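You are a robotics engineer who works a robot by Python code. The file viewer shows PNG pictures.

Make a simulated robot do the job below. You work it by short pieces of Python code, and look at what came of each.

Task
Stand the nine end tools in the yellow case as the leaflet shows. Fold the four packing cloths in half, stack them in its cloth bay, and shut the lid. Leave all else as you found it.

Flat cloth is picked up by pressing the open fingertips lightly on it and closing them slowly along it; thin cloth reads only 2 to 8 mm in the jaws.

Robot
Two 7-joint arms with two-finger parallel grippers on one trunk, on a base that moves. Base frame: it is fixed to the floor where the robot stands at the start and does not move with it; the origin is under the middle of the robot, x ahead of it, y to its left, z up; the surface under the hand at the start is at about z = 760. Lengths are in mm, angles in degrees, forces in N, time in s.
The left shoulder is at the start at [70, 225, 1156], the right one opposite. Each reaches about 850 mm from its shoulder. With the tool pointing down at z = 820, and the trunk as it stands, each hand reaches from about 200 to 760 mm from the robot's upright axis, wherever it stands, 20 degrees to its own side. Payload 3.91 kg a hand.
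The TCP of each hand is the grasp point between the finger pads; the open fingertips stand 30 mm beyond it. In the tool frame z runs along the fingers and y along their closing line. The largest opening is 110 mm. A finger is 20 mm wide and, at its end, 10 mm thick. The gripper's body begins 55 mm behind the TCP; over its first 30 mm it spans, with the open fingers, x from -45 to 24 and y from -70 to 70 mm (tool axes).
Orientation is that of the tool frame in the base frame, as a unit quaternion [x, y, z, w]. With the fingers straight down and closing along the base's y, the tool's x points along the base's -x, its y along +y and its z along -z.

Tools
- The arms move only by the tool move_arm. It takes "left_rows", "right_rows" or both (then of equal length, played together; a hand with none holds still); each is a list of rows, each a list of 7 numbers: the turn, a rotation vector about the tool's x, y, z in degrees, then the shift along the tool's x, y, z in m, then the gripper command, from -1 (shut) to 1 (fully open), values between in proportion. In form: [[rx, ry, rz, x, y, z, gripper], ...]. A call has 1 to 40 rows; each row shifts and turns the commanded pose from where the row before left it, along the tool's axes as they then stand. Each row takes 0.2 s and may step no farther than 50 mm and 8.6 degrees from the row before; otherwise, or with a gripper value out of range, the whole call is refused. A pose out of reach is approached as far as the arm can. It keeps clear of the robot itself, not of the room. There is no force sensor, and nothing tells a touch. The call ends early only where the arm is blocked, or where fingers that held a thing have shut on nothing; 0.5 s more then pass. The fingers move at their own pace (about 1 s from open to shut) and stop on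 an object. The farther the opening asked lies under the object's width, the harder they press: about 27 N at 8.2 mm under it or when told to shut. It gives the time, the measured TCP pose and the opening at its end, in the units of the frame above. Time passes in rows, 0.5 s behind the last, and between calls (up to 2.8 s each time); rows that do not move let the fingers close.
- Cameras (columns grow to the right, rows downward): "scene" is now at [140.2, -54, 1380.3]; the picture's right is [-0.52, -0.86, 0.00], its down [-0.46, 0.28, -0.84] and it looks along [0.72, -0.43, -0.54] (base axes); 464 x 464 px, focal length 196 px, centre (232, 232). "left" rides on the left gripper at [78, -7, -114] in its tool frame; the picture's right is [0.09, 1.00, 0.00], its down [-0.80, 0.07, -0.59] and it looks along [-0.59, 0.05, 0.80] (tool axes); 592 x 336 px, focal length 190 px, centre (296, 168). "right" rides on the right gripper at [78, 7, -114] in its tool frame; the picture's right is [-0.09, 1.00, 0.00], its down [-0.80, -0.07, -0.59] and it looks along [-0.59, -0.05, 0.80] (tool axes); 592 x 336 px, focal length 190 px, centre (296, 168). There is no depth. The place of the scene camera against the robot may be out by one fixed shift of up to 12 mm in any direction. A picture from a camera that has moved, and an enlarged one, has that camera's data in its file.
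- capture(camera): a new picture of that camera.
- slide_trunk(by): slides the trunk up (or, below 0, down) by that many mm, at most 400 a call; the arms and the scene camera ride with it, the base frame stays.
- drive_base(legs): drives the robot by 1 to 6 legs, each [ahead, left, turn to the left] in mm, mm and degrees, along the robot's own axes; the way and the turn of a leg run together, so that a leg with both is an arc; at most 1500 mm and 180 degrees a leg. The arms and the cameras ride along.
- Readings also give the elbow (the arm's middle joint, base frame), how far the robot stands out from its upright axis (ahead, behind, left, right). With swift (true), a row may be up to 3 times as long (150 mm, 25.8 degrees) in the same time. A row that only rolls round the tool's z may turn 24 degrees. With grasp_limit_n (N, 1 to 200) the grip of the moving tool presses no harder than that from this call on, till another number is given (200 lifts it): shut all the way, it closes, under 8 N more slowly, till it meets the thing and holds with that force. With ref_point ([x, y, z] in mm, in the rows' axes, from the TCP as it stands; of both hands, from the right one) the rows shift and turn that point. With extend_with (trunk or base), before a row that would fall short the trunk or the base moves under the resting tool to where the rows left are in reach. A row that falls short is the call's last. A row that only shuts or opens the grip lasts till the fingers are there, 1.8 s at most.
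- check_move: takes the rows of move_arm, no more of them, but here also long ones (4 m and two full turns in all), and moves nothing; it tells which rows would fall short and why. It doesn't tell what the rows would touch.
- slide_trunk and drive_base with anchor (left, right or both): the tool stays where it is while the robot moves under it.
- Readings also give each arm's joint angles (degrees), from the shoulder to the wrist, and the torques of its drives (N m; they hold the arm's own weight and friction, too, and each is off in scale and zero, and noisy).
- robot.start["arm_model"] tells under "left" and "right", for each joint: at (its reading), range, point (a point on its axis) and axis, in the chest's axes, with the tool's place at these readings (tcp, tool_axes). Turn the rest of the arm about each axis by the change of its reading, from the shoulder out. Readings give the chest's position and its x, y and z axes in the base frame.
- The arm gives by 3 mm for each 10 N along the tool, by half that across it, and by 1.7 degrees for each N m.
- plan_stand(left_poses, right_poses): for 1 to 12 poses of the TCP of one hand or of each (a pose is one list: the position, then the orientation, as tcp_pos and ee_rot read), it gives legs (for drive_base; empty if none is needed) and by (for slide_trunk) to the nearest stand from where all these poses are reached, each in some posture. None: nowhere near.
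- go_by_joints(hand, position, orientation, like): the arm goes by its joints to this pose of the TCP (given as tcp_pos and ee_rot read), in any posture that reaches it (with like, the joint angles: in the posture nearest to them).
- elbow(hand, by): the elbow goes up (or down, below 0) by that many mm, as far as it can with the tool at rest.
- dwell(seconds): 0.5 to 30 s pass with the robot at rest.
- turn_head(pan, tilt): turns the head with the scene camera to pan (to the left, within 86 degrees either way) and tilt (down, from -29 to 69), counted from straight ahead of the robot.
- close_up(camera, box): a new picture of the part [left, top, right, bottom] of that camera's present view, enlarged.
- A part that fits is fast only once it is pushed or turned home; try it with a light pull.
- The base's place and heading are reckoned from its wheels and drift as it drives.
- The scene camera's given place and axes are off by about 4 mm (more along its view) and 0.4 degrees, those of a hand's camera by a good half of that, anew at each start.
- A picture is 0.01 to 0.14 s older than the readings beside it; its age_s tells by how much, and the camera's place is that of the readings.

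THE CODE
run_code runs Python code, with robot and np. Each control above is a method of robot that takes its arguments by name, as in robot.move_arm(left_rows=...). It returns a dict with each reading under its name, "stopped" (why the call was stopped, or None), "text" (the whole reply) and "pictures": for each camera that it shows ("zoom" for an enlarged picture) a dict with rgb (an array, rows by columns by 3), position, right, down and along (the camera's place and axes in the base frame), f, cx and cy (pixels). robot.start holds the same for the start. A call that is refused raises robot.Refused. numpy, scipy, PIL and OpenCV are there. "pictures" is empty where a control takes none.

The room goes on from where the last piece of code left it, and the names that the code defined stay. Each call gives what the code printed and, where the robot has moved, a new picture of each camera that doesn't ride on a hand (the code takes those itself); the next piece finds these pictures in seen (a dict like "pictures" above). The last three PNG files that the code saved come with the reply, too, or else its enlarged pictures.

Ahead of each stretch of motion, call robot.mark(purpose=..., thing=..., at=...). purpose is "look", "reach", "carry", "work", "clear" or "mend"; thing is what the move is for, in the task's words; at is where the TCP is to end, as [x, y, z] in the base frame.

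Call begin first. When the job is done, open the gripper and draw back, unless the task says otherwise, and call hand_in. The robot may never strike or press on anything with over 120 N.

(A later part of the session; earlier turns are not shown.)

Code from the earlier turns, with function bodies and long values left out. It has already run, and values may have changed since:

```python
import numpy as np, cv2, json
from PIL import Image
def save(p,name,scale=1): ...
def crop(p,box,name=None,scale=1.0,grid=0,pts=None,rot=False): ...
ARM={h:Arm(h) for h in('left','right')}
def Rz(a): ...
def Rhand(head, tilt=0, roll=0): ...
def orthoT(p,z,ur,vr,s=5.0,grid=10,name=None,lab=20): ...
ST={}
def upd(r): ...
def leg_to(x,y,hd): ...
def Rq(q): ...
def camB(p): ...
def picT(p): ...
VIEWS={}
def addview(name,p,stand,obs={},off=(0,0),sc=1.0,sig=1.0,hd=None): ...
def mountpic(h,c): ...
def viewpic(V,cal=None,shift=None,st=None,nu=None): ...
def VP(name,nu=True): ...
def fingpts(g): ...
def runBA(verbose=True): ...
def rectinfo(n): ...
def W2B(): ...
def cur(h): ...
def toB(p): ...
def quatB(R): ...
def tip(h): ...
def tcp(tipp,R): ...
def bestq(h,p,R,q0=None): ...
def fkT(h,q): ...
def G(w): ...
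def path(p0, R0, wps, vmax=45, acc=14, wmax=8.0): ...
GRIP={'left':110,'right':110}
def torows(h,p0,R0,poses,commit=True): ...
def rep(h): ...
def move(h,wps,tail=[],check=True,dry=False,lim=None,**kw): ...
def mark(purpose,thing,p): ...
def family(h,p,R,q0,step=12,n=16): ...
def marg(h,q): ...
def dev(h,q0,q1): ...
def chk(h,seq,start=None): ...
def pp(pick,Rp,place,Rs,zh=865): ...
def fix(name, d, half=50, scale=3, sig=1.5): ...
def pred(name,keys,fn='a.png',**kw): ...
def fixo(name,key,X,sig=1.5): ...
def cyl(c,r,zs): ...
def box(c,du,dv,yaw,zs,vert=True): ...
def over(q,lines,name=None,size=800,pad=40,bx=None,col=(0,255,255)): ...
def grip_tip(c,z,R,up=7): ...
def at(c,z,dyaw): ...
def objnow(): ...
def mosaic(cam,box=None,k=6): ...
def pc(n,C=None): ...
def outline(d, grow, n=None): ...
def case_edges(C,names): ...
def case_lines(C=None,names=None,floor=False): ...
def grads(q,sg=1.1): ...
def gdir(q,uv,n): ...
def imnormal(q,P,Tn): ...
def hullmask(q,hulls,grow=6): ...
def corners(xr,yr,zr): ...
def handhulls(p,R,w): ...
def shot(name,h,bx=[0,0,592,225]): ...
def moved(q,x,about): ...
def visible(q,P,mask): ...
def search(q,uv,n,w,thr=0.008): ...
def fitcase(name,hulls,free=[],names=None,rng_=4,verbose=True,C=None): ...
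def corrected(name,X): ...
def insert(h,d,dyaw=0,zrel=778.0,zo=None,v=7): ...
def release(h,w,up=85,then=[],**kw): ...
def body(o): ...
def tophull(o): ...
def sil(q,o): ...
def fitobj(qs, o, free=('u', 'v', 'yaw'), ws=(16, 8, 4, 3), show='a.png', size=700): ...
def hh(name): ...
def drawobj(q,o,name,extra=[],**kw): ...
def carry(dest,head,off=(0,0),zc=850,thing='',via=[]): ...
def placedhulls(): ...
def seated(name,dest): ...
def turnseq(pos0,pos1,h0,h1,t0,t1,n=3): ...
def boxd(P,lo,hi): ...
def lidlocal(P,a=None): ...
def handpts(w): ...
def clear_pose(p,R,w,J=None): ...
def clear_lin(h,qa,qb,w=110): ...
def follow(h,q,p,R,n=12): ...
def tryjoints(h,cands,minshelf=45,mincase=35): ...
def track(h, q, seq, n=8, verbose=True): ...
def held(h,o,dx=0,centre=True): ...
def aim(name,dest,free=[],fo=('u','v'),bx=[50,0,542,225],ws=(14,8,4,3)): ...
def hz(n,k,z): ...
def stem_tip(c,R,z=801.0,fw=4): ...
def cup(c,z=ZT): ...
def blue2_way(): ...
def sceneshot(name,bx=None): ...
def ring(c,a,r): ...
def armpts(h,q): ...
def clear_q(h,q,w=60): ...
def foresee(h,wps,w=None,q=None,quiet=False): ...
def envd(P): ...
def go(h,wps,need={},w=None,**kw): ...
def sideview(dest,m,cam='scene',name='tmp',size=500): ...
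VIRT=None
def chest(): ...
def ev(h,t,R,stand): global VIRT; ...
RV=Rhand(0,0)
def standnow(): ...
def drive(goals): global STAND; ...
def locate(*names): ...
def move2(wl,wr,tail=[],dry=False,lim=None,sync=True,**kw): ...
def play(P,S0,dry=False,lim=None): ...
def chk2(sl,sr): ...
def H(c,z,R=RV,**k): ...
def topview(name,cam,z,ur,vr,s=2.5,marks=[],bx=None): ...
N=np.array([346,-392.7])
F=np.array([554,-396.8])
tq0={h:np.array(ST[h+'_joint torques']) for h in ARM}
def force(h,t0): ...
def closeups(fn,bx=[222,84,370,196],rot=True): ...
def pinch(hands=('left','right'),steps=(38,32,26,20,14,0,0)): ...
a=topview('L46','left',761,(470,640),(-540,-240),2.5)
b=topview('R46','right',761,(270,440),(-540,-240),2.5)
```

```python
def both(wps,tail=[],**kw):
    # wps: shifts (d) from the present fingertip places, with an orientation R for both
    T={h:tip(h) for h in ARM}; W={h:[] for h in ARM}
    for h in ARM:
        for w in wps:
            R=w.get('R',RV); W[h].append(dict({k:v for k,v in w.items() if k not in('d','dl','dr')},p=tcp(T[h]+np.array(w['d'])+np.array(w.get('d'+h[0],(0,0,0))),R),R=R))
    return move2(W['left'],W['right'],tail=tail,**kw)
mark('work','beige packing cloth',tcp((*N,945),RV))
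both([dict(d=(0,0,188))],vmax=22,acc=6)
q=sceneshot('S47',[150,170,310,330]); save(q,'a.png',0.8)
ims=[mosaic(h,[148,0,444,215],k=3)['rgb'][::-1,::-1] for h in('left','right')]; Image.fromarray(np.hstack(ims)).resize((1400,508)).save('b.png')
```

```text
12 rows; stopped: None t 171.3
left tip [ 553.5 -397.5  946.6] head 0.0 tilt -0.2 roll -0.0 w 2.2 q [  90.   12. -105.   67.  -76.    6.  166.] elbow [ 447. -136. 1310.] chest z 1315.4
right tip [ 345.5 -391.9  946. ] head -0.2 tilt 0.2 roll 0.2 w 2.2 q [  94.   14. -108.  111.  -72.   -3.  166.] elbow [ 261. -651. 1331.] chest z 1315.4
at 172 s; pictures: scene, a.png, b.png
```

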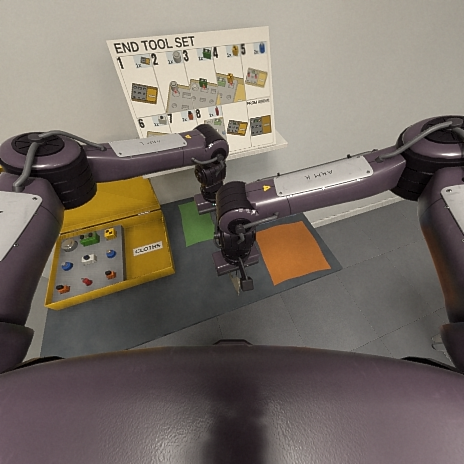

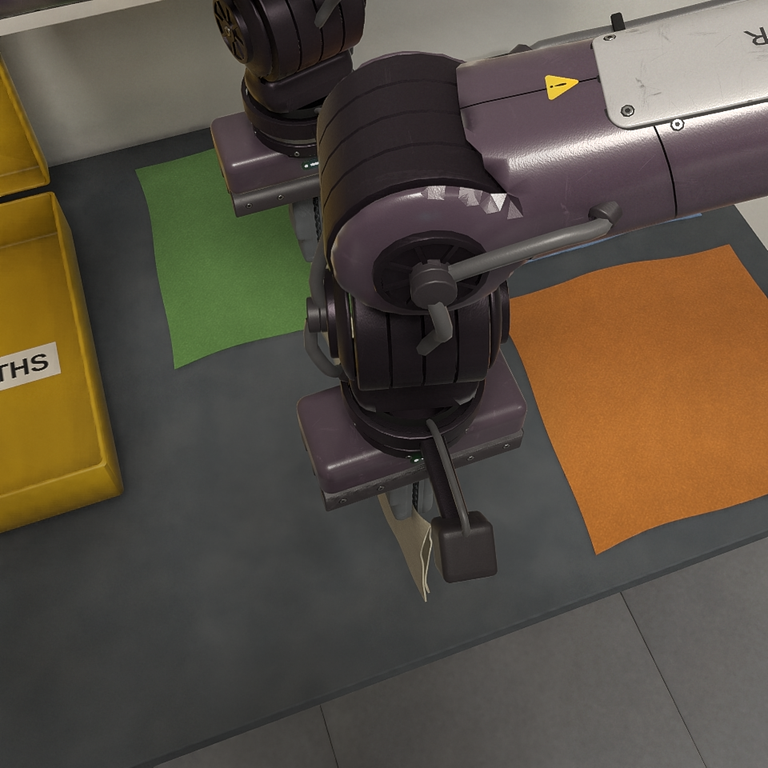

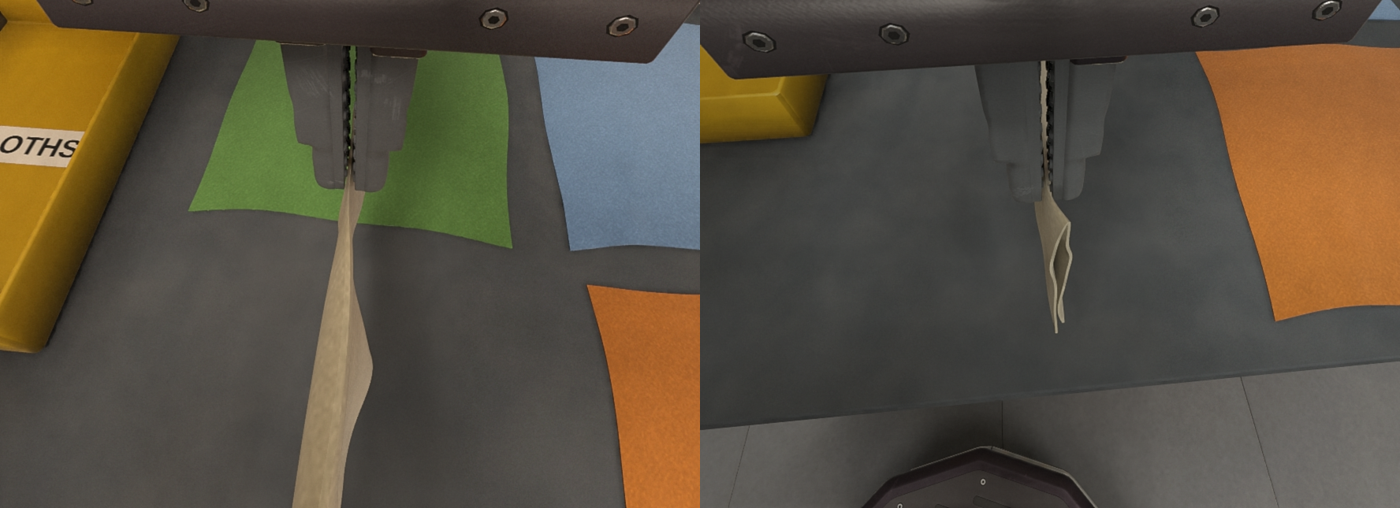

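```python
mark('carry','beige packing cloth',(548,-55,808))
u,v,phi=standnow()
drive([(u+25,v+280,-20),(130,v+295,-20)]); rep('left'); rep('right')
qs=sceneshot('S48',[120,130,360,330])
pred('S48',['labTL','labTR','labBR','labBL','foamBR','h1','h2','gFL','gcl','bNL','bNR','bFL'],half=40,scale=3,cols=6)
```

```text
drove [[-72. 272.  -0.]
 [ 83.  46.   0.]] None t 175.1 stand [135.4  36.4 -20.5]
left tip [ 675.6 -106.1  947. ] head -0.7 tilt -0.3 roll -0.0 w 2.2 q [  90.   12. -105.   67.  -76.    6.  166.] elbow [ 573.  156. 1311.] chest z 1315.4
right tip [467.5 -98.  945.7] head -0.9 tilt 0.0 roll -0.0 w 2.2 q [  94.   14. -108.  111.  -72.   -3.  166.] elbow [ 378. -355. 1331.] chest z 1315.4
['labTL', 'labTR', 'labBR', 'labBL', 'foamBR', 'h1', 'h2', 'gFL', 'gcl', 'bNL', 'bFL']
at 176 s; pictures: scene, a.png
```

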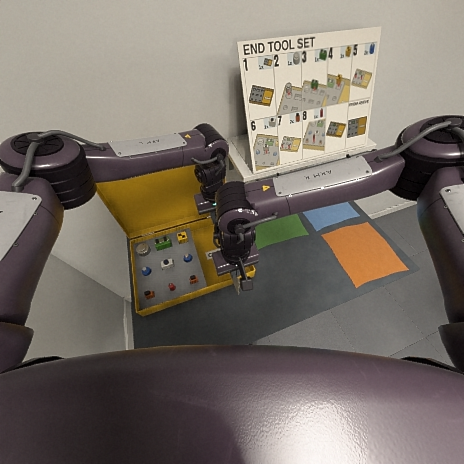

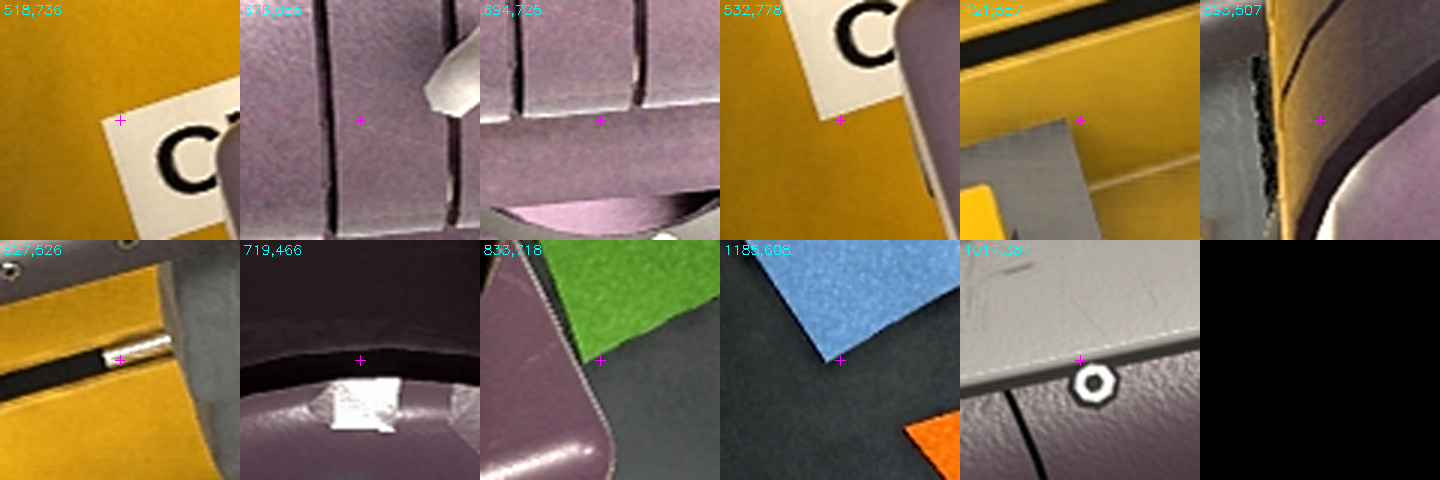

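```python
fix('S48',{'labTL':(101,120),'labBL':(820,121),'foamBR':(1065,118),'h2':(104,360),'gcl':(584,363),'bNL':(828,363)},half=40)
locate('S48'); TL,TR=tip('left'),tip('right'); print(TL,TR,np.linalg.norm(TL-TR))
RL=Rhand(0,0,-12)
def layway(zb,v0=-163,uc=652.0,L=110,end=8):
    TL,TR=tip('left'),tip('right'); half=np.linalg.norm((TL-TR)[:2])/2; z0=(TL[2]+TR[2])/2; W={}
    for h,s in(('left',1),('right',-1)):
        u=uc+s*half
        W[h]=[H((u,-112),max(z0,zb+L+20),RL,r=22,v=24),H((u,v0-9),zb+L+9,RL,r=5,v=16),H((u,v0+L+1),zb+end,RL,v=11)]
    return W
W=layway(767)
for h in W: foresee(h,W[h],w=3)
move2(W['left'],W['right'],dry=True,vmax=24,acc=5)
```

```text
stand offset [-2.75 -3.16 -0.11] rms 0.27 stand [133.2  31.1 -20.4]
[ 673.8 -110.1  947. ] [ 465.6 -102.5  945.7] 208.35678137187182
foreseen q [  70.   12. -111.   36.  -50.   15.  142.] elbow [ 555.  161. 1206.] {'shelf': 25, 'lid': 13, 'case': 17, 'table': 12, 'wall': 89, 'margin': 9}
foreseen q [  73.  -21. -127.   54.  -66.   -2.  150.] elbow [ 408. -183. 1222.] {'shelf': 91, 'lid': 213, 'case': 17, 'table': 12, 'wall': 295, 'margin': 2}
27 rows: every row is in reach
at 176 s; pictures: scene
```

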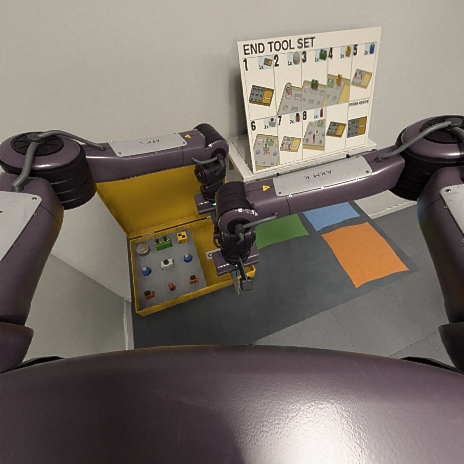

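```python
move2(W['left'],W['right'],vmax=24,acc=5)
def bayview(fn='a.png',z=770):
    a=topview('tmpL%d'%len(VIEWS),'left',z,(640,820),(-215,15),3); b=topview('tmpR%d'%len(VIEWS),'right',z,(490,640),(-215,15),3)
    Image.fromarray(np.vstack([a,b])).save(fn)
bayview()
ims=[mosaic(h,[148,0,444,215],k=3)['rgb'][::-1,::-1] for h in('left','right')]; Image.fromarray(np.hstack(ims)).resize((1400,508)).save('b.png')
```

```text
27 rows; stopped: None t 182.3
left tip [756.5 -52.  775.8] head -0.2 tilt 0.2 roll -12.0 w 2.2 q [  70.   13. -108.   38.  -51.   12.  140.] elbow [ 552.  166. 1206.] chest z 1314.9
right tip [547.8 -52.6 775.8] head 0.2 tilt -0.2 roll -12.1 w 2.2 q [  68.  -18. -117.   52.  -72.  -12.  144.] elbow [ 398. -195. 1202.] chest z 1314.9
at 182 s; pictures: scene, a.png, b.png
```

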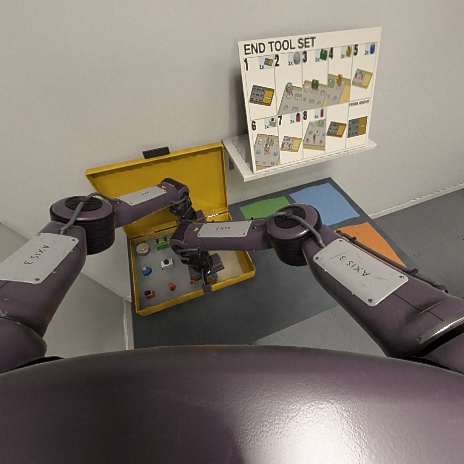

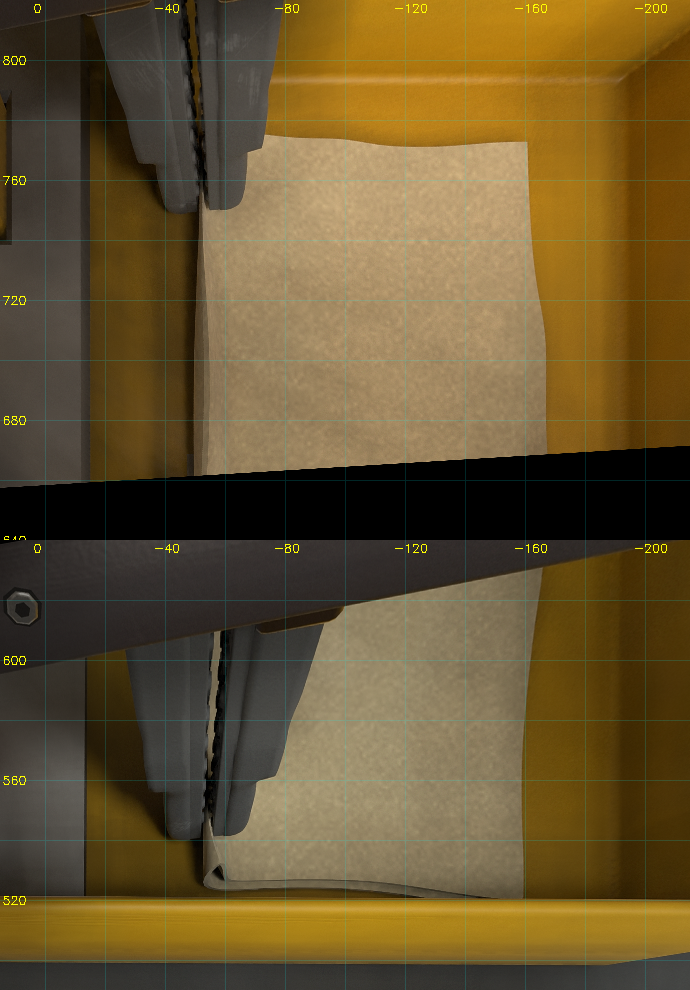

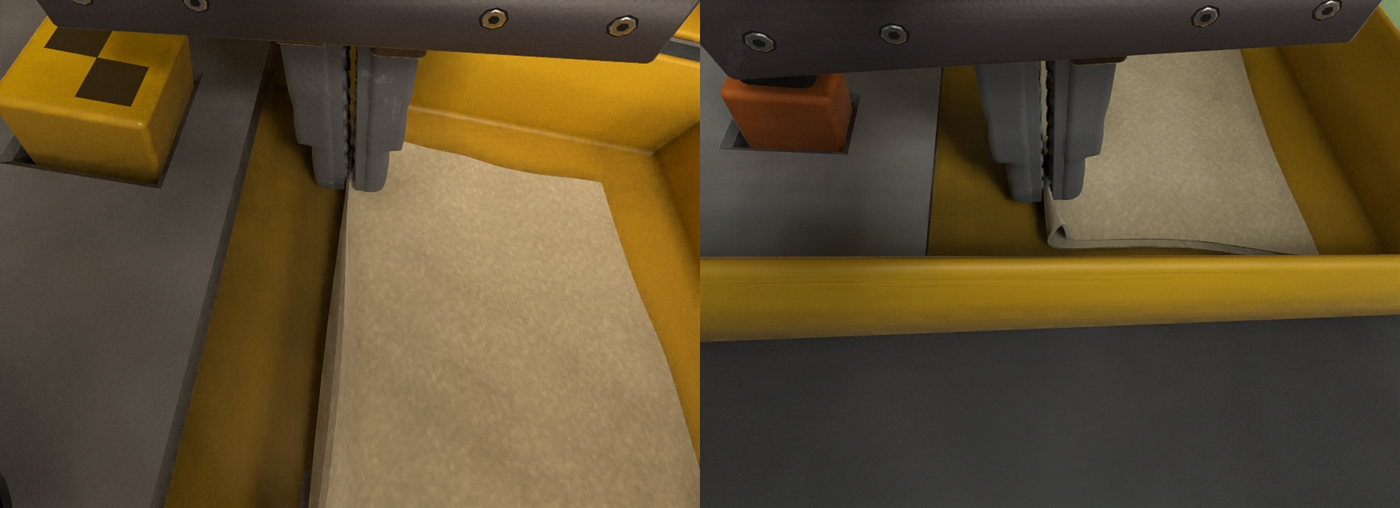

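```python
def letgo(up=95,sweep=15,then=None,w2=44):
    P={};S0={}
    for h in ARM:
        S0[h]=cur(h); p,R=S0[h]
        wp=[dict(p=p+[0,sweep,7],v=6,r=4,w=16),dict(p=p+[0,sweep+2,30],v=12,r=10)]+([dict(p=p+[0,-10,up],R=RV,w=w2)] if then is None else then[h])
        P[h]=[(p,R,16)]+path(p,R,wp,vmax=35,acc=10)
    n=max(len(x) for x in P.values())
    for h in P: P[h]+=[P[h][-1]]*(n-len(P[h]))
    return play(P,S0)
mark('clear','beige packing cloth',(470,-110,900))
TL,TR=tip('left'),tip('right')
letgo(then={'left':[H((745,-55),862,RL,r=30,w=44),H((665,-112),872)],'right':[H((540,-55),862,RL,r=30,w=44),H((457,-108),872)]})
a=topview('L49','left',770,(490,820),(-215,15),3); Image.fromarray(a).save('a.png')
ims=[mosaic(h,[148,0,444,215],k=3)['rgb'][::-1,::-1] for h in('left','right')]; Image.fromarray(np.hstack(ims)).resize((1400,508)).save('b.png')
```

```text
13 rows; stopped: None t 186.4
left tip [ 664.5 -112.4  872.2] head 0.4 tilt -0.2 roll -0.2 w 44.2 q [  80.   10. -104.   61.  -71.   -1.  163.] elbow [ 562.  143. 1260.] chest z 1314.7
right tip [ 455.7 -108.1  872.3] head -0.2 tilt 0.3 roll -0.1 w 44.2 q [  81.   15. -109.  105.  -71.  -15.  158.] elbow [ 368. -364. 1260.] chest z 1314.7
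at 186 s; pictures: scene, a.png, b.png
```

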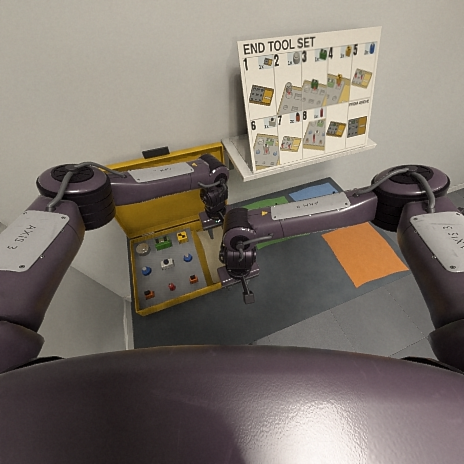

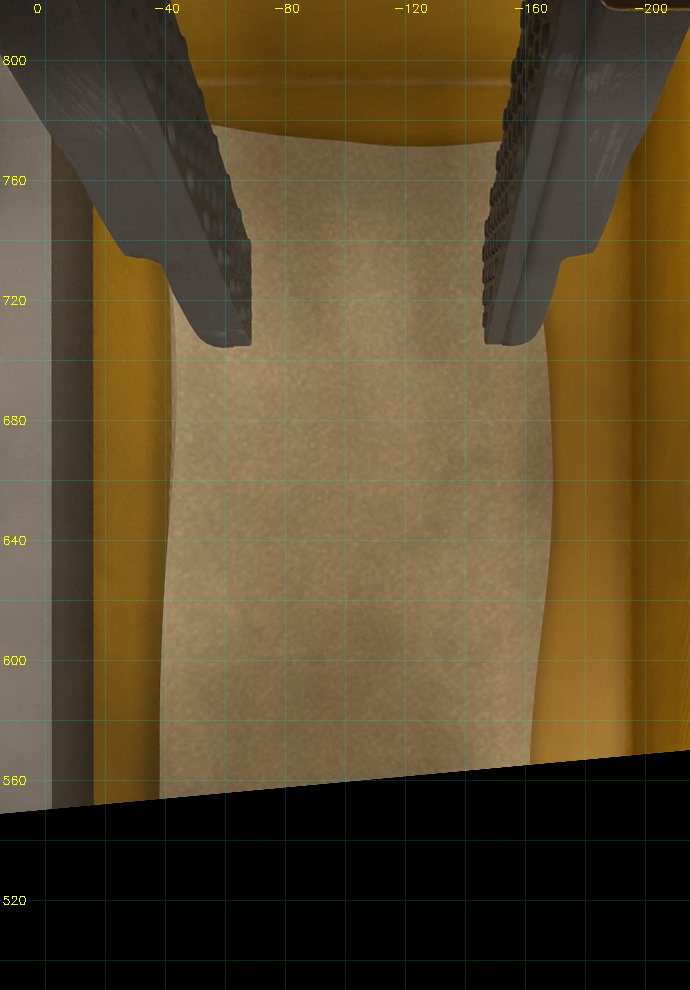

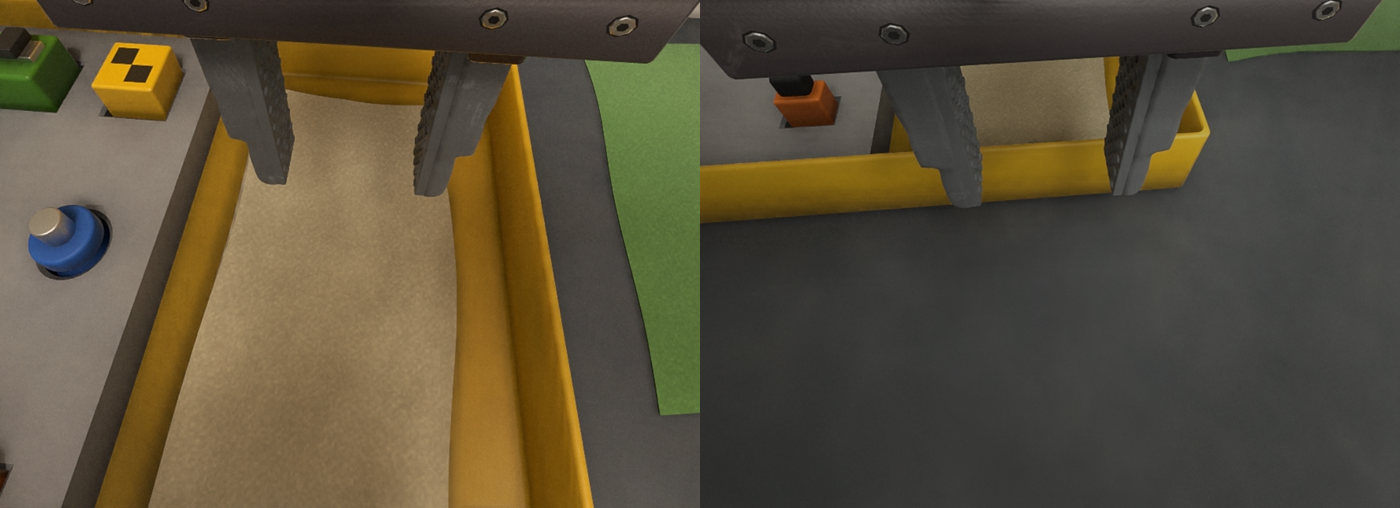

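```python
N=np.array([347,-670.5]); F=np.array([555,-683.0])
mark('reach','orange packing cloth',tcp((*N,760),RV))
u,v,phi=standnow()
drive([(u-92,v-45,-20),(15,-542,-22)]); rep('left'); rep('right')
qs=sceneshot('S50',[20,120,360,350])
pred('S50',['foamBR','h1','h2','gFL','gcl','bNL','bNR','bFL','bFR','gFR','cFR','cBR'],half=40,scale=3,cols=6)
```

```text
drove [[ -71.  -74.    0.]
 [ 165. -502.   -2.]] None t 190.9 stand [   9.3 -560.5  -21.5]
left tip [ 538.3 -712.3  872.1] head -1.0 tilt -0.3 roll 0.1 w 44.2 q [  80.    9. -104.   60.  -72.   -0.  163.] elbow [ 441. -456. 1261.] chest z 1314.7
right tip [ 330.5 -703.6  872.2] head -1.4 tilt 0.2 roll 0.2 w 44.2 q [  80.   16. -109.  105.  -71.  -14.  158.] elbow [ 237. -958. 1260.] chest z 1314.7
['foamBR', 'h1', 'h2', 'gFL', 'gcl', 'bNL', 'bNR', 'bFL', 'bFR', 'gFR', 'cFR', 'cBR']
at 191 s; pictures: scene, a.png
```

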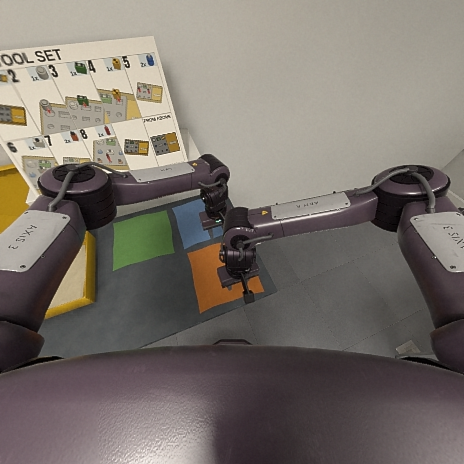

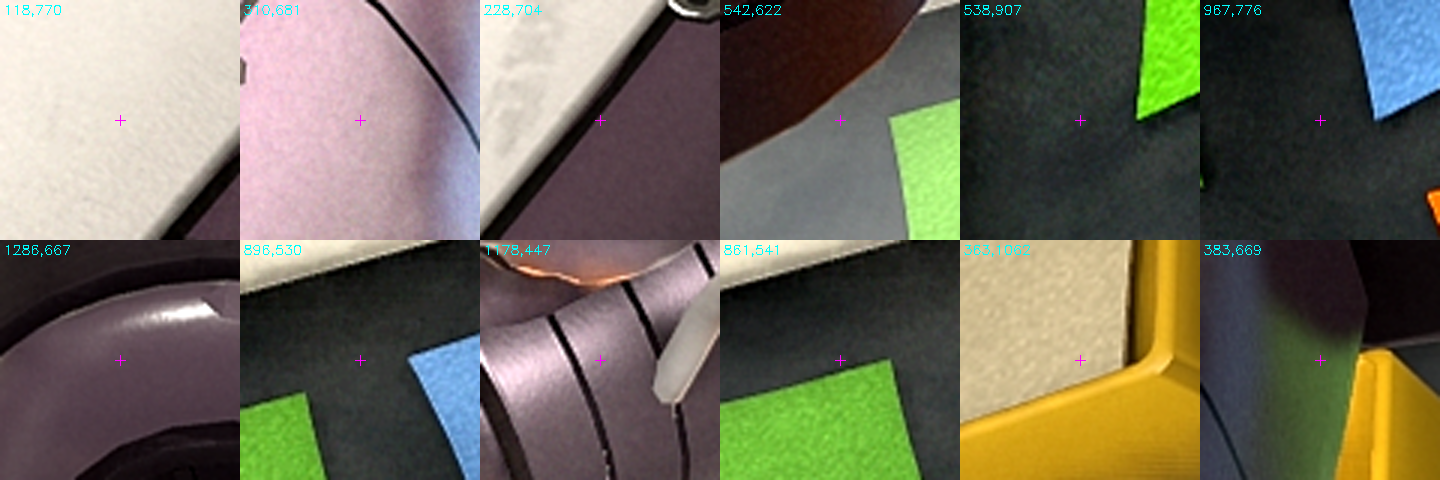

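```python
fix('S50',{'gFL':(890,118),'gcl':(1137,121),'bNL':(1375,122),'bFL':(408,357),'gFR':(891,360)},half=40)
locate('S50'); print(tip('left'),tip('right'))
def clothedges(name,h,z,ur,vr,ref,s=2.0):
    # mask of the cloth on the plane z, by its colour at the point ref
    shot(name,h,[0,0,592,205]); q=VP(name,False); im=orthoT(q,z,ur,vr,s,grid=0)
    f=im.astype(np.float32)+5; ch=f/f.sum(-1,keepdims=True); i,j=int((ur[1]-ref[0])*s),int((vr[1]-ref[1])*s); c0=ch[i-6:i+6,j-6:j+6].reshape(-1,3).mean(0)
    d=np.linalg.norm(cv2.GaussianBlur(ch,(0,0),1)-c0,axis=-1); m=(d<0.55*np.linalg.norm(c0-1/3)).astype(np.uint8)
    n,lab=cv2.connectedComponents(m); m=lab==lab[i,j]
    def span(u):
        r_=m[int((ur[1]-u)*s)]; k=np.flatnonzero(r_); return (vr[1]-k[0]/s,vr[1]-(k[-1]+1)/s) if len(k) else (np.nan,np.nan)
    def ends(v):
        k=np.flatnonzero(m[:,int((vr[1]-v)*s)]); return (ur[1]-(k[-1]+1)/s,ur[1]-k[0]/s) if len(k) else (np.nan,np.nan)
    vis=orthoT(q,z,ur,vr,s,grid=20,lab=40); cs,_=cv2.findContours(m.astype(np.uint8),cv2.RETR_EXTERNAL,cv2.CHAIN_APPROX_NONE); cv2.drawContours(vis,cs,-1,(255,0,255),1)
    return span,ends,vis
sl,el,a=clothedges('L51','left',761,(440,640),(-850,-520),(520,-680)); sr,er,b=clothedges('R51','right',761,(280,480),(-850,-520),(350,-670))
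for u in(545,555,560): print('F',u,np.round(sl(u),1),np.mean(sl(u)).round(1))
for u in(335,345,355): print('N',u,np.round(sr(u),1),np.mean(sr(u)).round(1))
print(el(-683),er(-670)); Image.fromarray(np.hstack([a,b])).save('a.png')
```

```text
stand offset [ 0.85  8.58 -0.04] rms 0.39 stand [  13.5 -549.3  -21.4]
[ 542.7 -700.5  872.1] [ 334.9 -692.   872.2]
F 545 [-564.5 -811. ] -687.8
F 555 [-564.  -811.5] -687.8
F 560 [-563.5 -812. ] -687.8
N 335 [-547.5 -795. ] -671.2
N 345 [-548.5 -795.5] -672.0
N 355 [-550.  -796.5] -673.2
(np.float64(440.0), np.float64(576.0)) (np.float64(321.5), np.float64(480.0))
at 191 s; pictures: a.png
```

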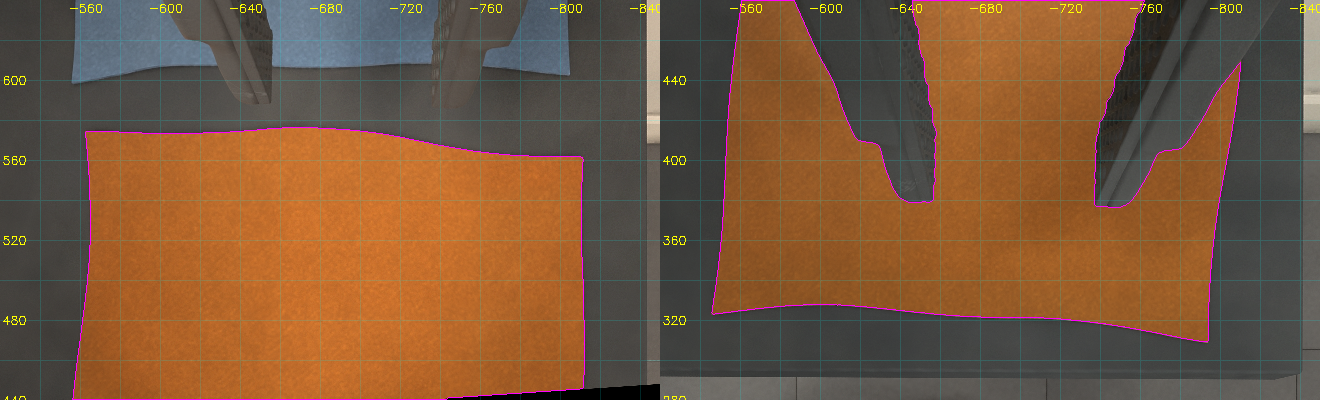

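```python
N=np.array([345,-672.3]); F=np.array([552.5,-687.2]); Rc_=Rhand(-3.7,0)
r=move2([H(F,800,Rc_,r=25),H(F,768,Rc_,v=14,r=3),H(F,758.8,Rc_,v=4)],[H(N,800,Rc_,r=25),H(N,768,Rc_,v=14,r=3),H(N,758.8,Rc_,v=4)],vmax=30)
if r is not None and all(759.8<tip(h)[2]<764 for h in ARM):
    mark('work','orange packing cloth',cur('right')[0]); pinch(steps=(34,24,14,0))
a=topview('L52','left',761,(470,640),(-840,-530),2.2); b=topview('R52','right',761,(270,440),(-840,-530),2.2)
Image.fromarray(np.hstack([a,b])).save('b.png')
```

```text
9 rows; stopped: None t 193.0
left tip [ 553.1 -686.8  761.8] head -3.6 tilt 0.3 roll -0.0 w 44.2 q [  68.    2. -110.   39.  -60.    1.  150.] elbow [ 414. -475. 1199.] chest z 1315.8
right tip [ 345.3 -672.   761.3] head -3.7 tilt -0.0 roll 0.1 w 44.2 q [  68.    7. -116.   84.  -59.  -19.  149.] elbow [ 245. -903. 1197.] chest z 1315.8
stopped None 199.6
left tip [ 553.5 -686.9  761.8] head -3.9 tilt 0.3 roll -0.1 w 4.3 q [  68.    2. -110.   39.  -60.    1.  149.] elbow [ 415. -476. 1199.] chest z 1315.5
right tip [ 345.7 -670.8  761.3] head -3.9 tilt 0.3 roll 0.2 w 2.4 q [  68.    7. -116.   84.  -59.  -19.  150.] elbow [ 245. -903. 1197.] chest z 1315.5
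at 200 s; pictures: scene, b.png
```

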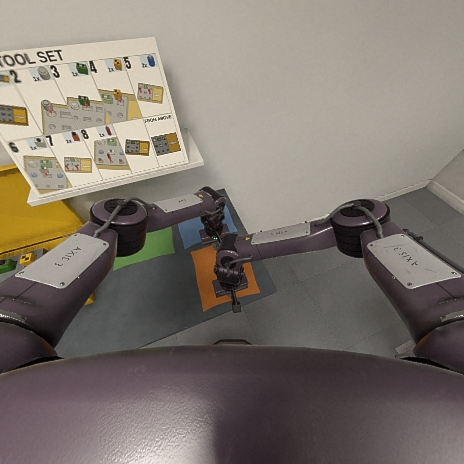

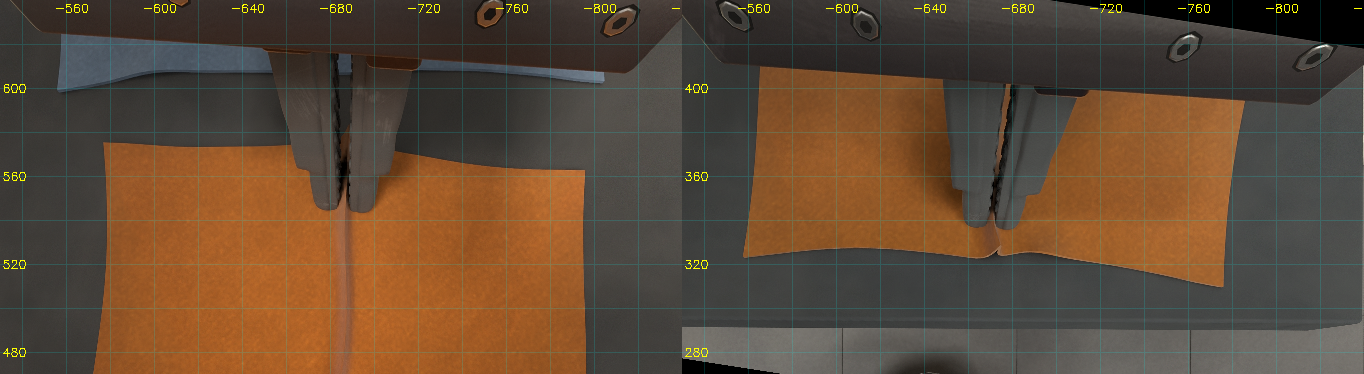

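```python
def lift(z=950,dv=0,du=0,**kw):
    TL,TR=tip('left'),tip('right'); c=(TL+TR)/2+[du,dv,0]; half=np.linalg.norm((TL-TR)[:2])/2
    return move2([H((c[0]+half,c[1]),z)],[H((c[0]-half,c[1]),z)],vmax=22,acc=6)
r=lift(951)
if r is not None and r['stopped'] is None and min(ST['left_width'],ST['right_width'])>1.2:
    mark('carry','orange packing cloth',(548,-55,808))
    u,v,phi=standnow(); dv=-125-tip('left')[1]
    drive([(u+22,v+dv,-21),(128,v+dv+15,-21)]); rep('left'); rep('right')
    qs=sceneshot('S53',[120,130,360,330])
    pred('S53',['foamBR','h2','gcl','bNL','bFL','ychk','yBR','cFL','cBL','shelfFL','p6BL','tabTL'],half=40,scale=3,cols=6)
```

```text
12 rows; stopped: None t 202.5
left tip [ 554.1 -678.6  948. ] head 0.3 tilt -0.3 roll 0.2 w 2.2 q [  90.   16. -104.   70.  -77.    4.  167.] elbow [ 457. -414. 1308.] chest z 1314.4
right tip [ 346.1 -679.2  949.4] head 0.2 tilt -0.2 roll -0.3 w 2.4 q [  94.   12. -107.  110.  -74.   -2.  165.] elbow [ 256. -935. 1328.] chest z 1314.4
drove [[-180.  524.    0.]
 [  81.   47.    0.]] None t 207.2 stand [126.5  32.6 -21.1]
left tip [671.  -86.4 947.8] head 1.0 tilt -0.3 roll 0.1 w 2.2 q [  90.   16. -104.   71.  -77.    4.  167.] elbow [ 570.  177. 1308.] chest z 1314.4
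right tip [463.3 -90.  948.9] head 1.0 tilt -0.2 roll -0.3 w 2.4 q [  94.   12. -107.  110.  -74.   -2.  165.] elbow [ 376. -348. 1328.] chest z 1314.4
['foamBR', 'h2', 'gcl', 'bNL', 'bFL', 'ychk', 'yBR', 'cFL', 'cBL', 'shelfFL', 'p6BL', 'tabTL']
at 208 s; pictures: scene, a.png
```

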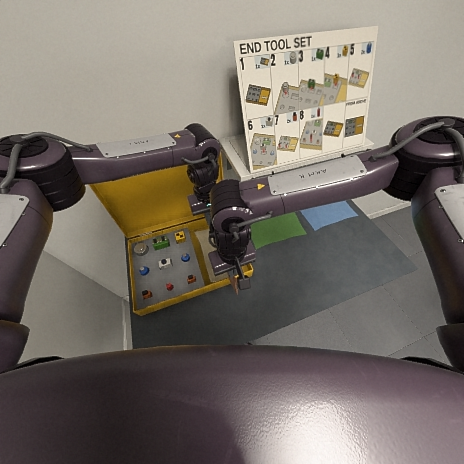

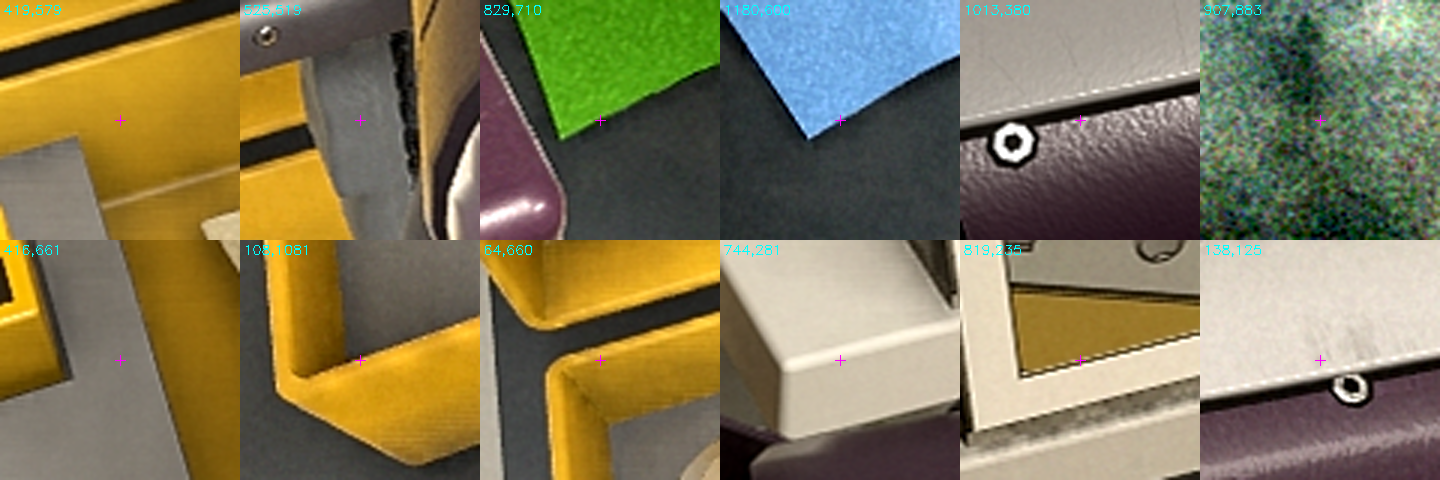

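```python
fix('S53',{'foamBR':(78,136),'gcl':(561,141),'bNL':(809,140),'yBR':(73,379),'p6BL':(1019,376)},half=40); locate('S53')
print(tip('left'),tip('right'),standnow())
```

```text
stand offset [ 1.16 -3.45  0.11] rms 0.43 stand [126.7  19.6 -21. ]
[671.6 -98.  947.8] [ 463.8 -102.1  948.9] (np.float64(126.70347877879429), np.float64(19.58252408681078), np.float64(-20.987153902150983))
at 208 s; pictures: none, as the robot has not moved
```

```python
W=layway(770)
ok=True
for h in W:
    q,c=foresee(h,W[h]); print([ (w['p'].round()) for w in W[h]])
move2(W['left'],W['right'],vmax=24,acc=5,dry=True)
```

```text
foreseen q [  70.   13. -110.   37.  -50.   14.  141.] elbow [ 553.  161. 1207.] {'shelf': 25, 'lid': 16, 'case': 19, 'table': 15, 'wall': 89, 'margin': 8}
[array([ 756., -106.,  978.]), array([ 756., -166.,  918.]), array([756., -46., 807.])]
foreseen q [  72.  -22. -126.   52.  -67.   -2.  150.] elbow [ 404. -183. 1221.] {'shelf': 90, 'lid': 213, 'case': 19, 'table': 15, 'wall': 295, 'margin': 1}
[array([ 548., -106.,  978.]), array([ 548., -166.,  918.]), array([548., -46., 807.])]
27 rows: every row is in reach
at 208 s; pictures: scene
```

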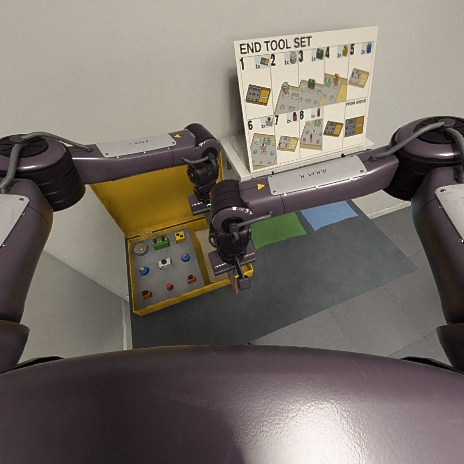

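```python
mark('carry','orange packing cloth',(548,-46,807))
move2(W['left'],W['right'],vmax=24,acc=5)
bayview('a.png',773)
```

```text
27 rows; stopped: None t 214.5
left tip [756.5 -52.7 777.5] head -0.0 tilt 0.1 roll -12.0 w 2.2 q [  70.   14. -108.   38.  -51.   13.  140.] elbow [ 550.  163. 1208.] chest z 1313.9
right tip [547.5 -52.7 777.7] head -0.0 tilt 0.0 roll -12.0 w 2.4 q [  68.  -19. -116.   50.  -72.  -13.  144.] elbow [ 392. -195. 1200.] chest z 1313.9
at 215 s; pictures: scene, a.png
```

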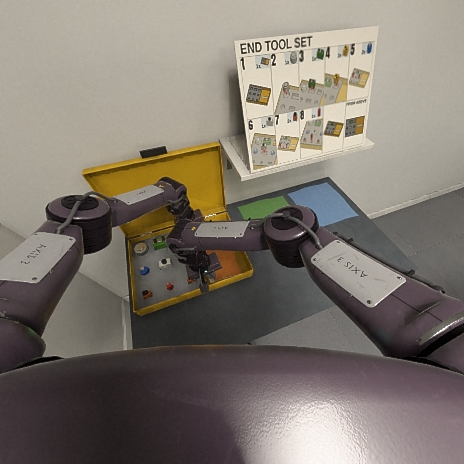

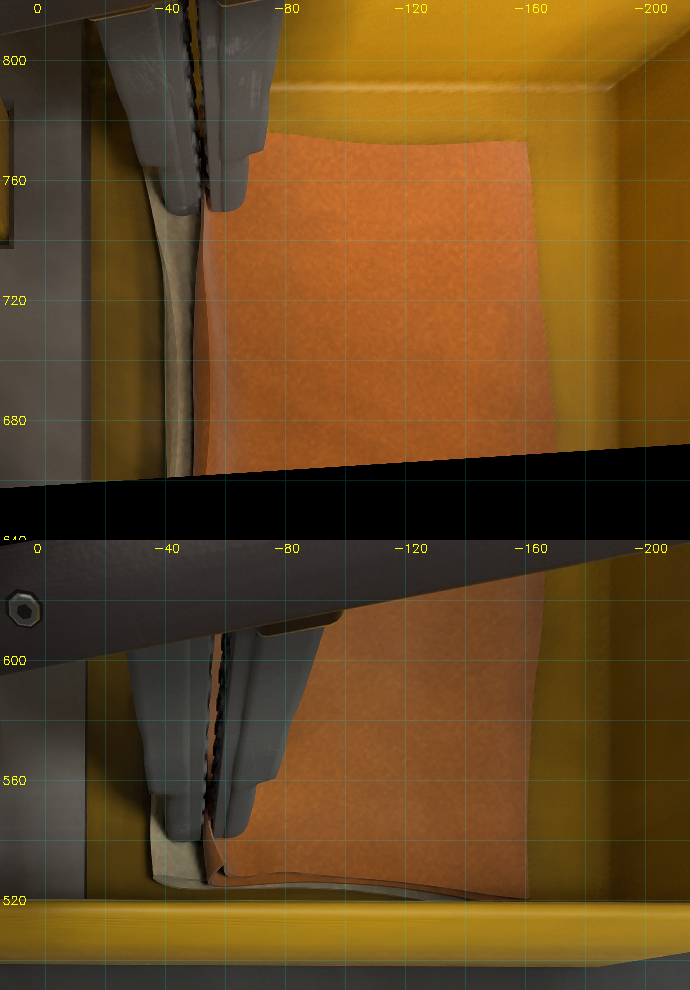

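```python
def sim(stand,h,seq,q,w=44,show=True):
    global VIRT; VIRT=stand
    try:
        res=[]
        for c,z,R in seq:
            q,cl=foresee(h,[H(c,z,R)],w=w,q=q,quiet=True); res.append(cl)
            if show: print('   ',h,np.round(c),z,q.round(),cl)
        return q,res
    finally: VIRT=None
def moved(p,s0,s1):
    return np.r_[s1[:2],0]+Rz(s1[2]-s0[2])@(np.array(p,float)-np.r_[s0[:2],0])
s0=standnow()
qR,_=foresee('right',[H((540,-55),862,RL),H((457,-108),872)],w=44)
qL,_=foresee('left',[H((745,-55),862,RL),H((665,-112),872)],w=44)
for st in [(60,-259,-20),(90,-259,-20),(90,-300,-15),(60,-300,-15),(130,-259,-20)]:
    print(st, 'hands ride to',moved((665,-112,872),s0,st).round(),moved((457,-108,872),s0,st).round())
    for tl in (0,6):
        Rg=Rhand(-2.7,tl)
        q,_=sim(st+(1315,),'right',[((631,-387),800,Rg),((631,-387),759,Rg),((390,-376),775,Rhand(-2.7))],qR)
```

```text
foreseen q [  76.   16. -104.  102.  -75.  -17.  155.] elbow [ 364. -368. 1239.] {'shelf': 164, 'lid': 217, 'case': 6, 'table': 25, 'wall': 286, 'margin': 2}
foreseen q [  81.   10. -105.   60.  -71.   -0.  162.] elbow [ 563.  139. 1259.] {'shelf': 38, 'lid': 31, 'case': 6, 'table': 26, 'wall': 92, 'margin': 10}
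(60, -259, -20) hands ride to [ 601. -381.  872.] [ 393. -381.  872.]
    right [ 631 -387] 800 [  76.  -22. -146.   29.  -42.   32.  147.] {'shelf': 44, 'lid': 204, 'case': 144, 'table': 42, 'wall': 236, 'margin': -23}
    right [ 631 -387] 759 [  69.  -22. -146.   23.  -40.   29.  144.] {'shelf': 49, 'lid': 205, 'case': 138, 'table': 5, 'wall': 237, 'margin': -33}
    right [ 390 -376] 775 [  82.   -1. -132.   90.  -47.   -7.  163.] {'shelf': 93, 'lid': 233, 'case': 127, 'table': 6, 'wall': 280, 'margin': 9}
    right [ 631 -387] 800 [  75.  -22. -143.   30.  -44.   26.  145.] {'shelf': 52, 'lid': 201, 'case': 141, 'table': 38, 'wall': 236, 'margin': -10}
    right [ 631 -387] 759 [  69.  -22. -146.   25.  -38.   24.  145.] {'shelf': 57, 'lid': 201, 'case': 133, 'table': 1, 'wall': 237, 'margin': -19}
    right [ 390 -376] 775 [  83.   -2. -134.   90.  -46.   -6.  164.] {'shelf': 100, 'lid': 229, 'case': 125, 'table': 3, 'wall': 278, 'margin': 8}
(90, -259, -20) hands ride to [ 631. -381.  872.] [ 423. -381.  872.]
    right [ 631 -387] 800 [  76.  -22. -142.   30.  -48.   29.  143.] {'shelf': 31, 'lid': 190, 'case': 142, 'table': 40, 'wall': 223, 'margin': -7}
    right [ 631 -387] 759 [  70.  -22. -146.   27.  -42.   29.  145.] {'shelf': 35, 'lid': 191, 'case': 133, 'table': 1, 'wall': 224, 'margin': -17}
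    right [ 390 -376] 775 [  83.    0. -134.   95.  -47.  -11.  166.] {'shelf': 75, 'lid': 220, 'case': 124, 'table': 3, 'wall': 269, 'margin': 6}
    right [ 631 -387] 800 [  70.  -16. -112.   29.  -60.    1.  122.] {'shelf': 26, 'lid': 190, 'case': 136, 'table': 38, 'wall': 227, 'margin': 7}
    right [ 631 -387] 759 [  69.  -22. -140.   26.  -46.   20.  140.] {'shelf': 27, 'lid': 187, 'case': 125, 'table': -2, 'wall': 227, 'margin': -3}
    right [ 390 -376] 775 [  79.    3. -129.   95.  -51.  -14.  163.] {'shelf': 75, 'lid': 216, 'case': 121, 'table': 0, 'wall': 268, 'margin': 9}
(90, -300, -15) hands ride to [ 639. -375.  872.] [ 432. -392.  872.]
    right [ 631 -387] 800 [  76.  -22. -142.   31.  -50.   30.  148.] {'shelf': 26, 'lid': 185, 'case': 138, 'table': 39, 'wall': 216, 'margin': 0}
    right [ 631 -387] 759 [  70.  -22. -146.   27.  -44.   29.  149.] {'shelf': 28, 'lid': 185, 'case': 130, 'table': 0, 'wall': 217, 'margin': -10}
    right [ 390 -376] 775 [  79.    1. -130.   95.  -50.  -14.  171.] {'shelf': 68, 'lid': 216, 'case': 123, 'table': 2, 'wall': 264, 'margin': 1}
    right [ 631 -387] 800 [  70.  -12. -110.   36.  -61.   -3.  129.] {'shelf': 22, 'lid': 190, 'case': 136, 'table': 38, 'wall': 227, 'margin': 11}
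    right [ 631 -387] 759 [  63.  -21. -115.   17.  -57.    3.  123.] {'shelf': 22, 'lid': 185, 'case': 124, 'table': -3, 'wall': 227, 'margin': 2}
    right [ 390 -376] 775 [  62.   11. -109.   92.  -66.  -28.  157.] {'shelf': 56, 'lid': 214, 'case': 120, 'table': 0, 'wall': 266, 'margin': 15}
(60, -300, -15) hands ride to [ 609. -375.  872.] [ 402. -392.  872.]
    right [ 631 -387] 800 [  76.  -22. -146.   28.  -44.   33.  150.] {'shelf': 38, 'lid': 198, 'case': 146, 'table': 41, 'wall': 229, 'margin': -16}
    right [ 631 -387] 759 [  69.  -22. -146.   23.  -41.   29.  148.] {'shelf': 44, 'lid': 198, 'case': 137, 'table': 3, 'wall': 231, 'margin': -26}
    right [ 390 -376] 775 [  81.   -1. -131.   90.  -49.   -9.  169.] {'shelf': 85, 'lid': 227, 'case': 126, 'table': 5, 'wall': 274, 'margin': 3}
    right [ 631 -387] 800 [  74.  -22. -141.   28.  -47.   24.  146.] {'shelf': 46, 'lid': 193, 'case': 138, 'table': 38, 'wall': 229, 'margin': -2}
    right [ 631 -387] 759 [  69.  -22. -146.   25.  -40.   24.  150.] {'shelf': 51, 'lid': 194, 'case': 130, 'table': -1, 'wall': 230, 'margin': -12}
    right [ 390 -376] 775 [  82.   -2. -133.   90.  -48.   -8.  170.] {'shelf': 93, 'lid': 224, 'case': 124, 'table': 2, 'wall': 274, 'margin': 2}
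(130, -259, -20) hands ride to [ 671. -381.  872.] [ 463. -381.  872.]
    right [ 631 -387] 800 [  71.  -12. -110.   37.  -65.    1.  126.] {'shelf': -5, 'lid': 183, 'case': 138, 'table': 39, 'wall': 214, 'margin': 11}
    right [ 631 -387] 759 [  64.  -20. -116.   20.  -61.    6.  120.] {'shelf': -5, 'lid': 178, 'case': 125, 'table': -2, 'wall': 214, 'margin': 3}
    right [ 390 -376] 775 [  63.   16. -112.   99.  -65.  -30.  154.] {'shelf': 34, 'lid': 208, 'case': 121, 'table': 1, 'wall': 249, 'margin': 16}
    right [ 631 -387] 800 [  71.   -5. -109.   51.  -61.   -8.  131.] {'shelf': 18, 'lid': 190, 'case': 136, 'table': 38, 'wall': 227, 'margin': 11}
    right [ 631 -387] 759 [  66.   -9. -112.   41.  -56.   -6.  127.] {'shelf': 18, 'lid': 185, 'case': 124, 'table': -3, 'wall': 227, 'margin': 14}
    right [ 390 -376] 775 [  64.   15. -113.   99.  -64.  -29.  155.] {'shelf': 53, 'lid': 214, 'case': 120, 'table': 0, 'wall': 266, 'margin': 17}
at 215 s; pictures: none, as the robot has not moved
```

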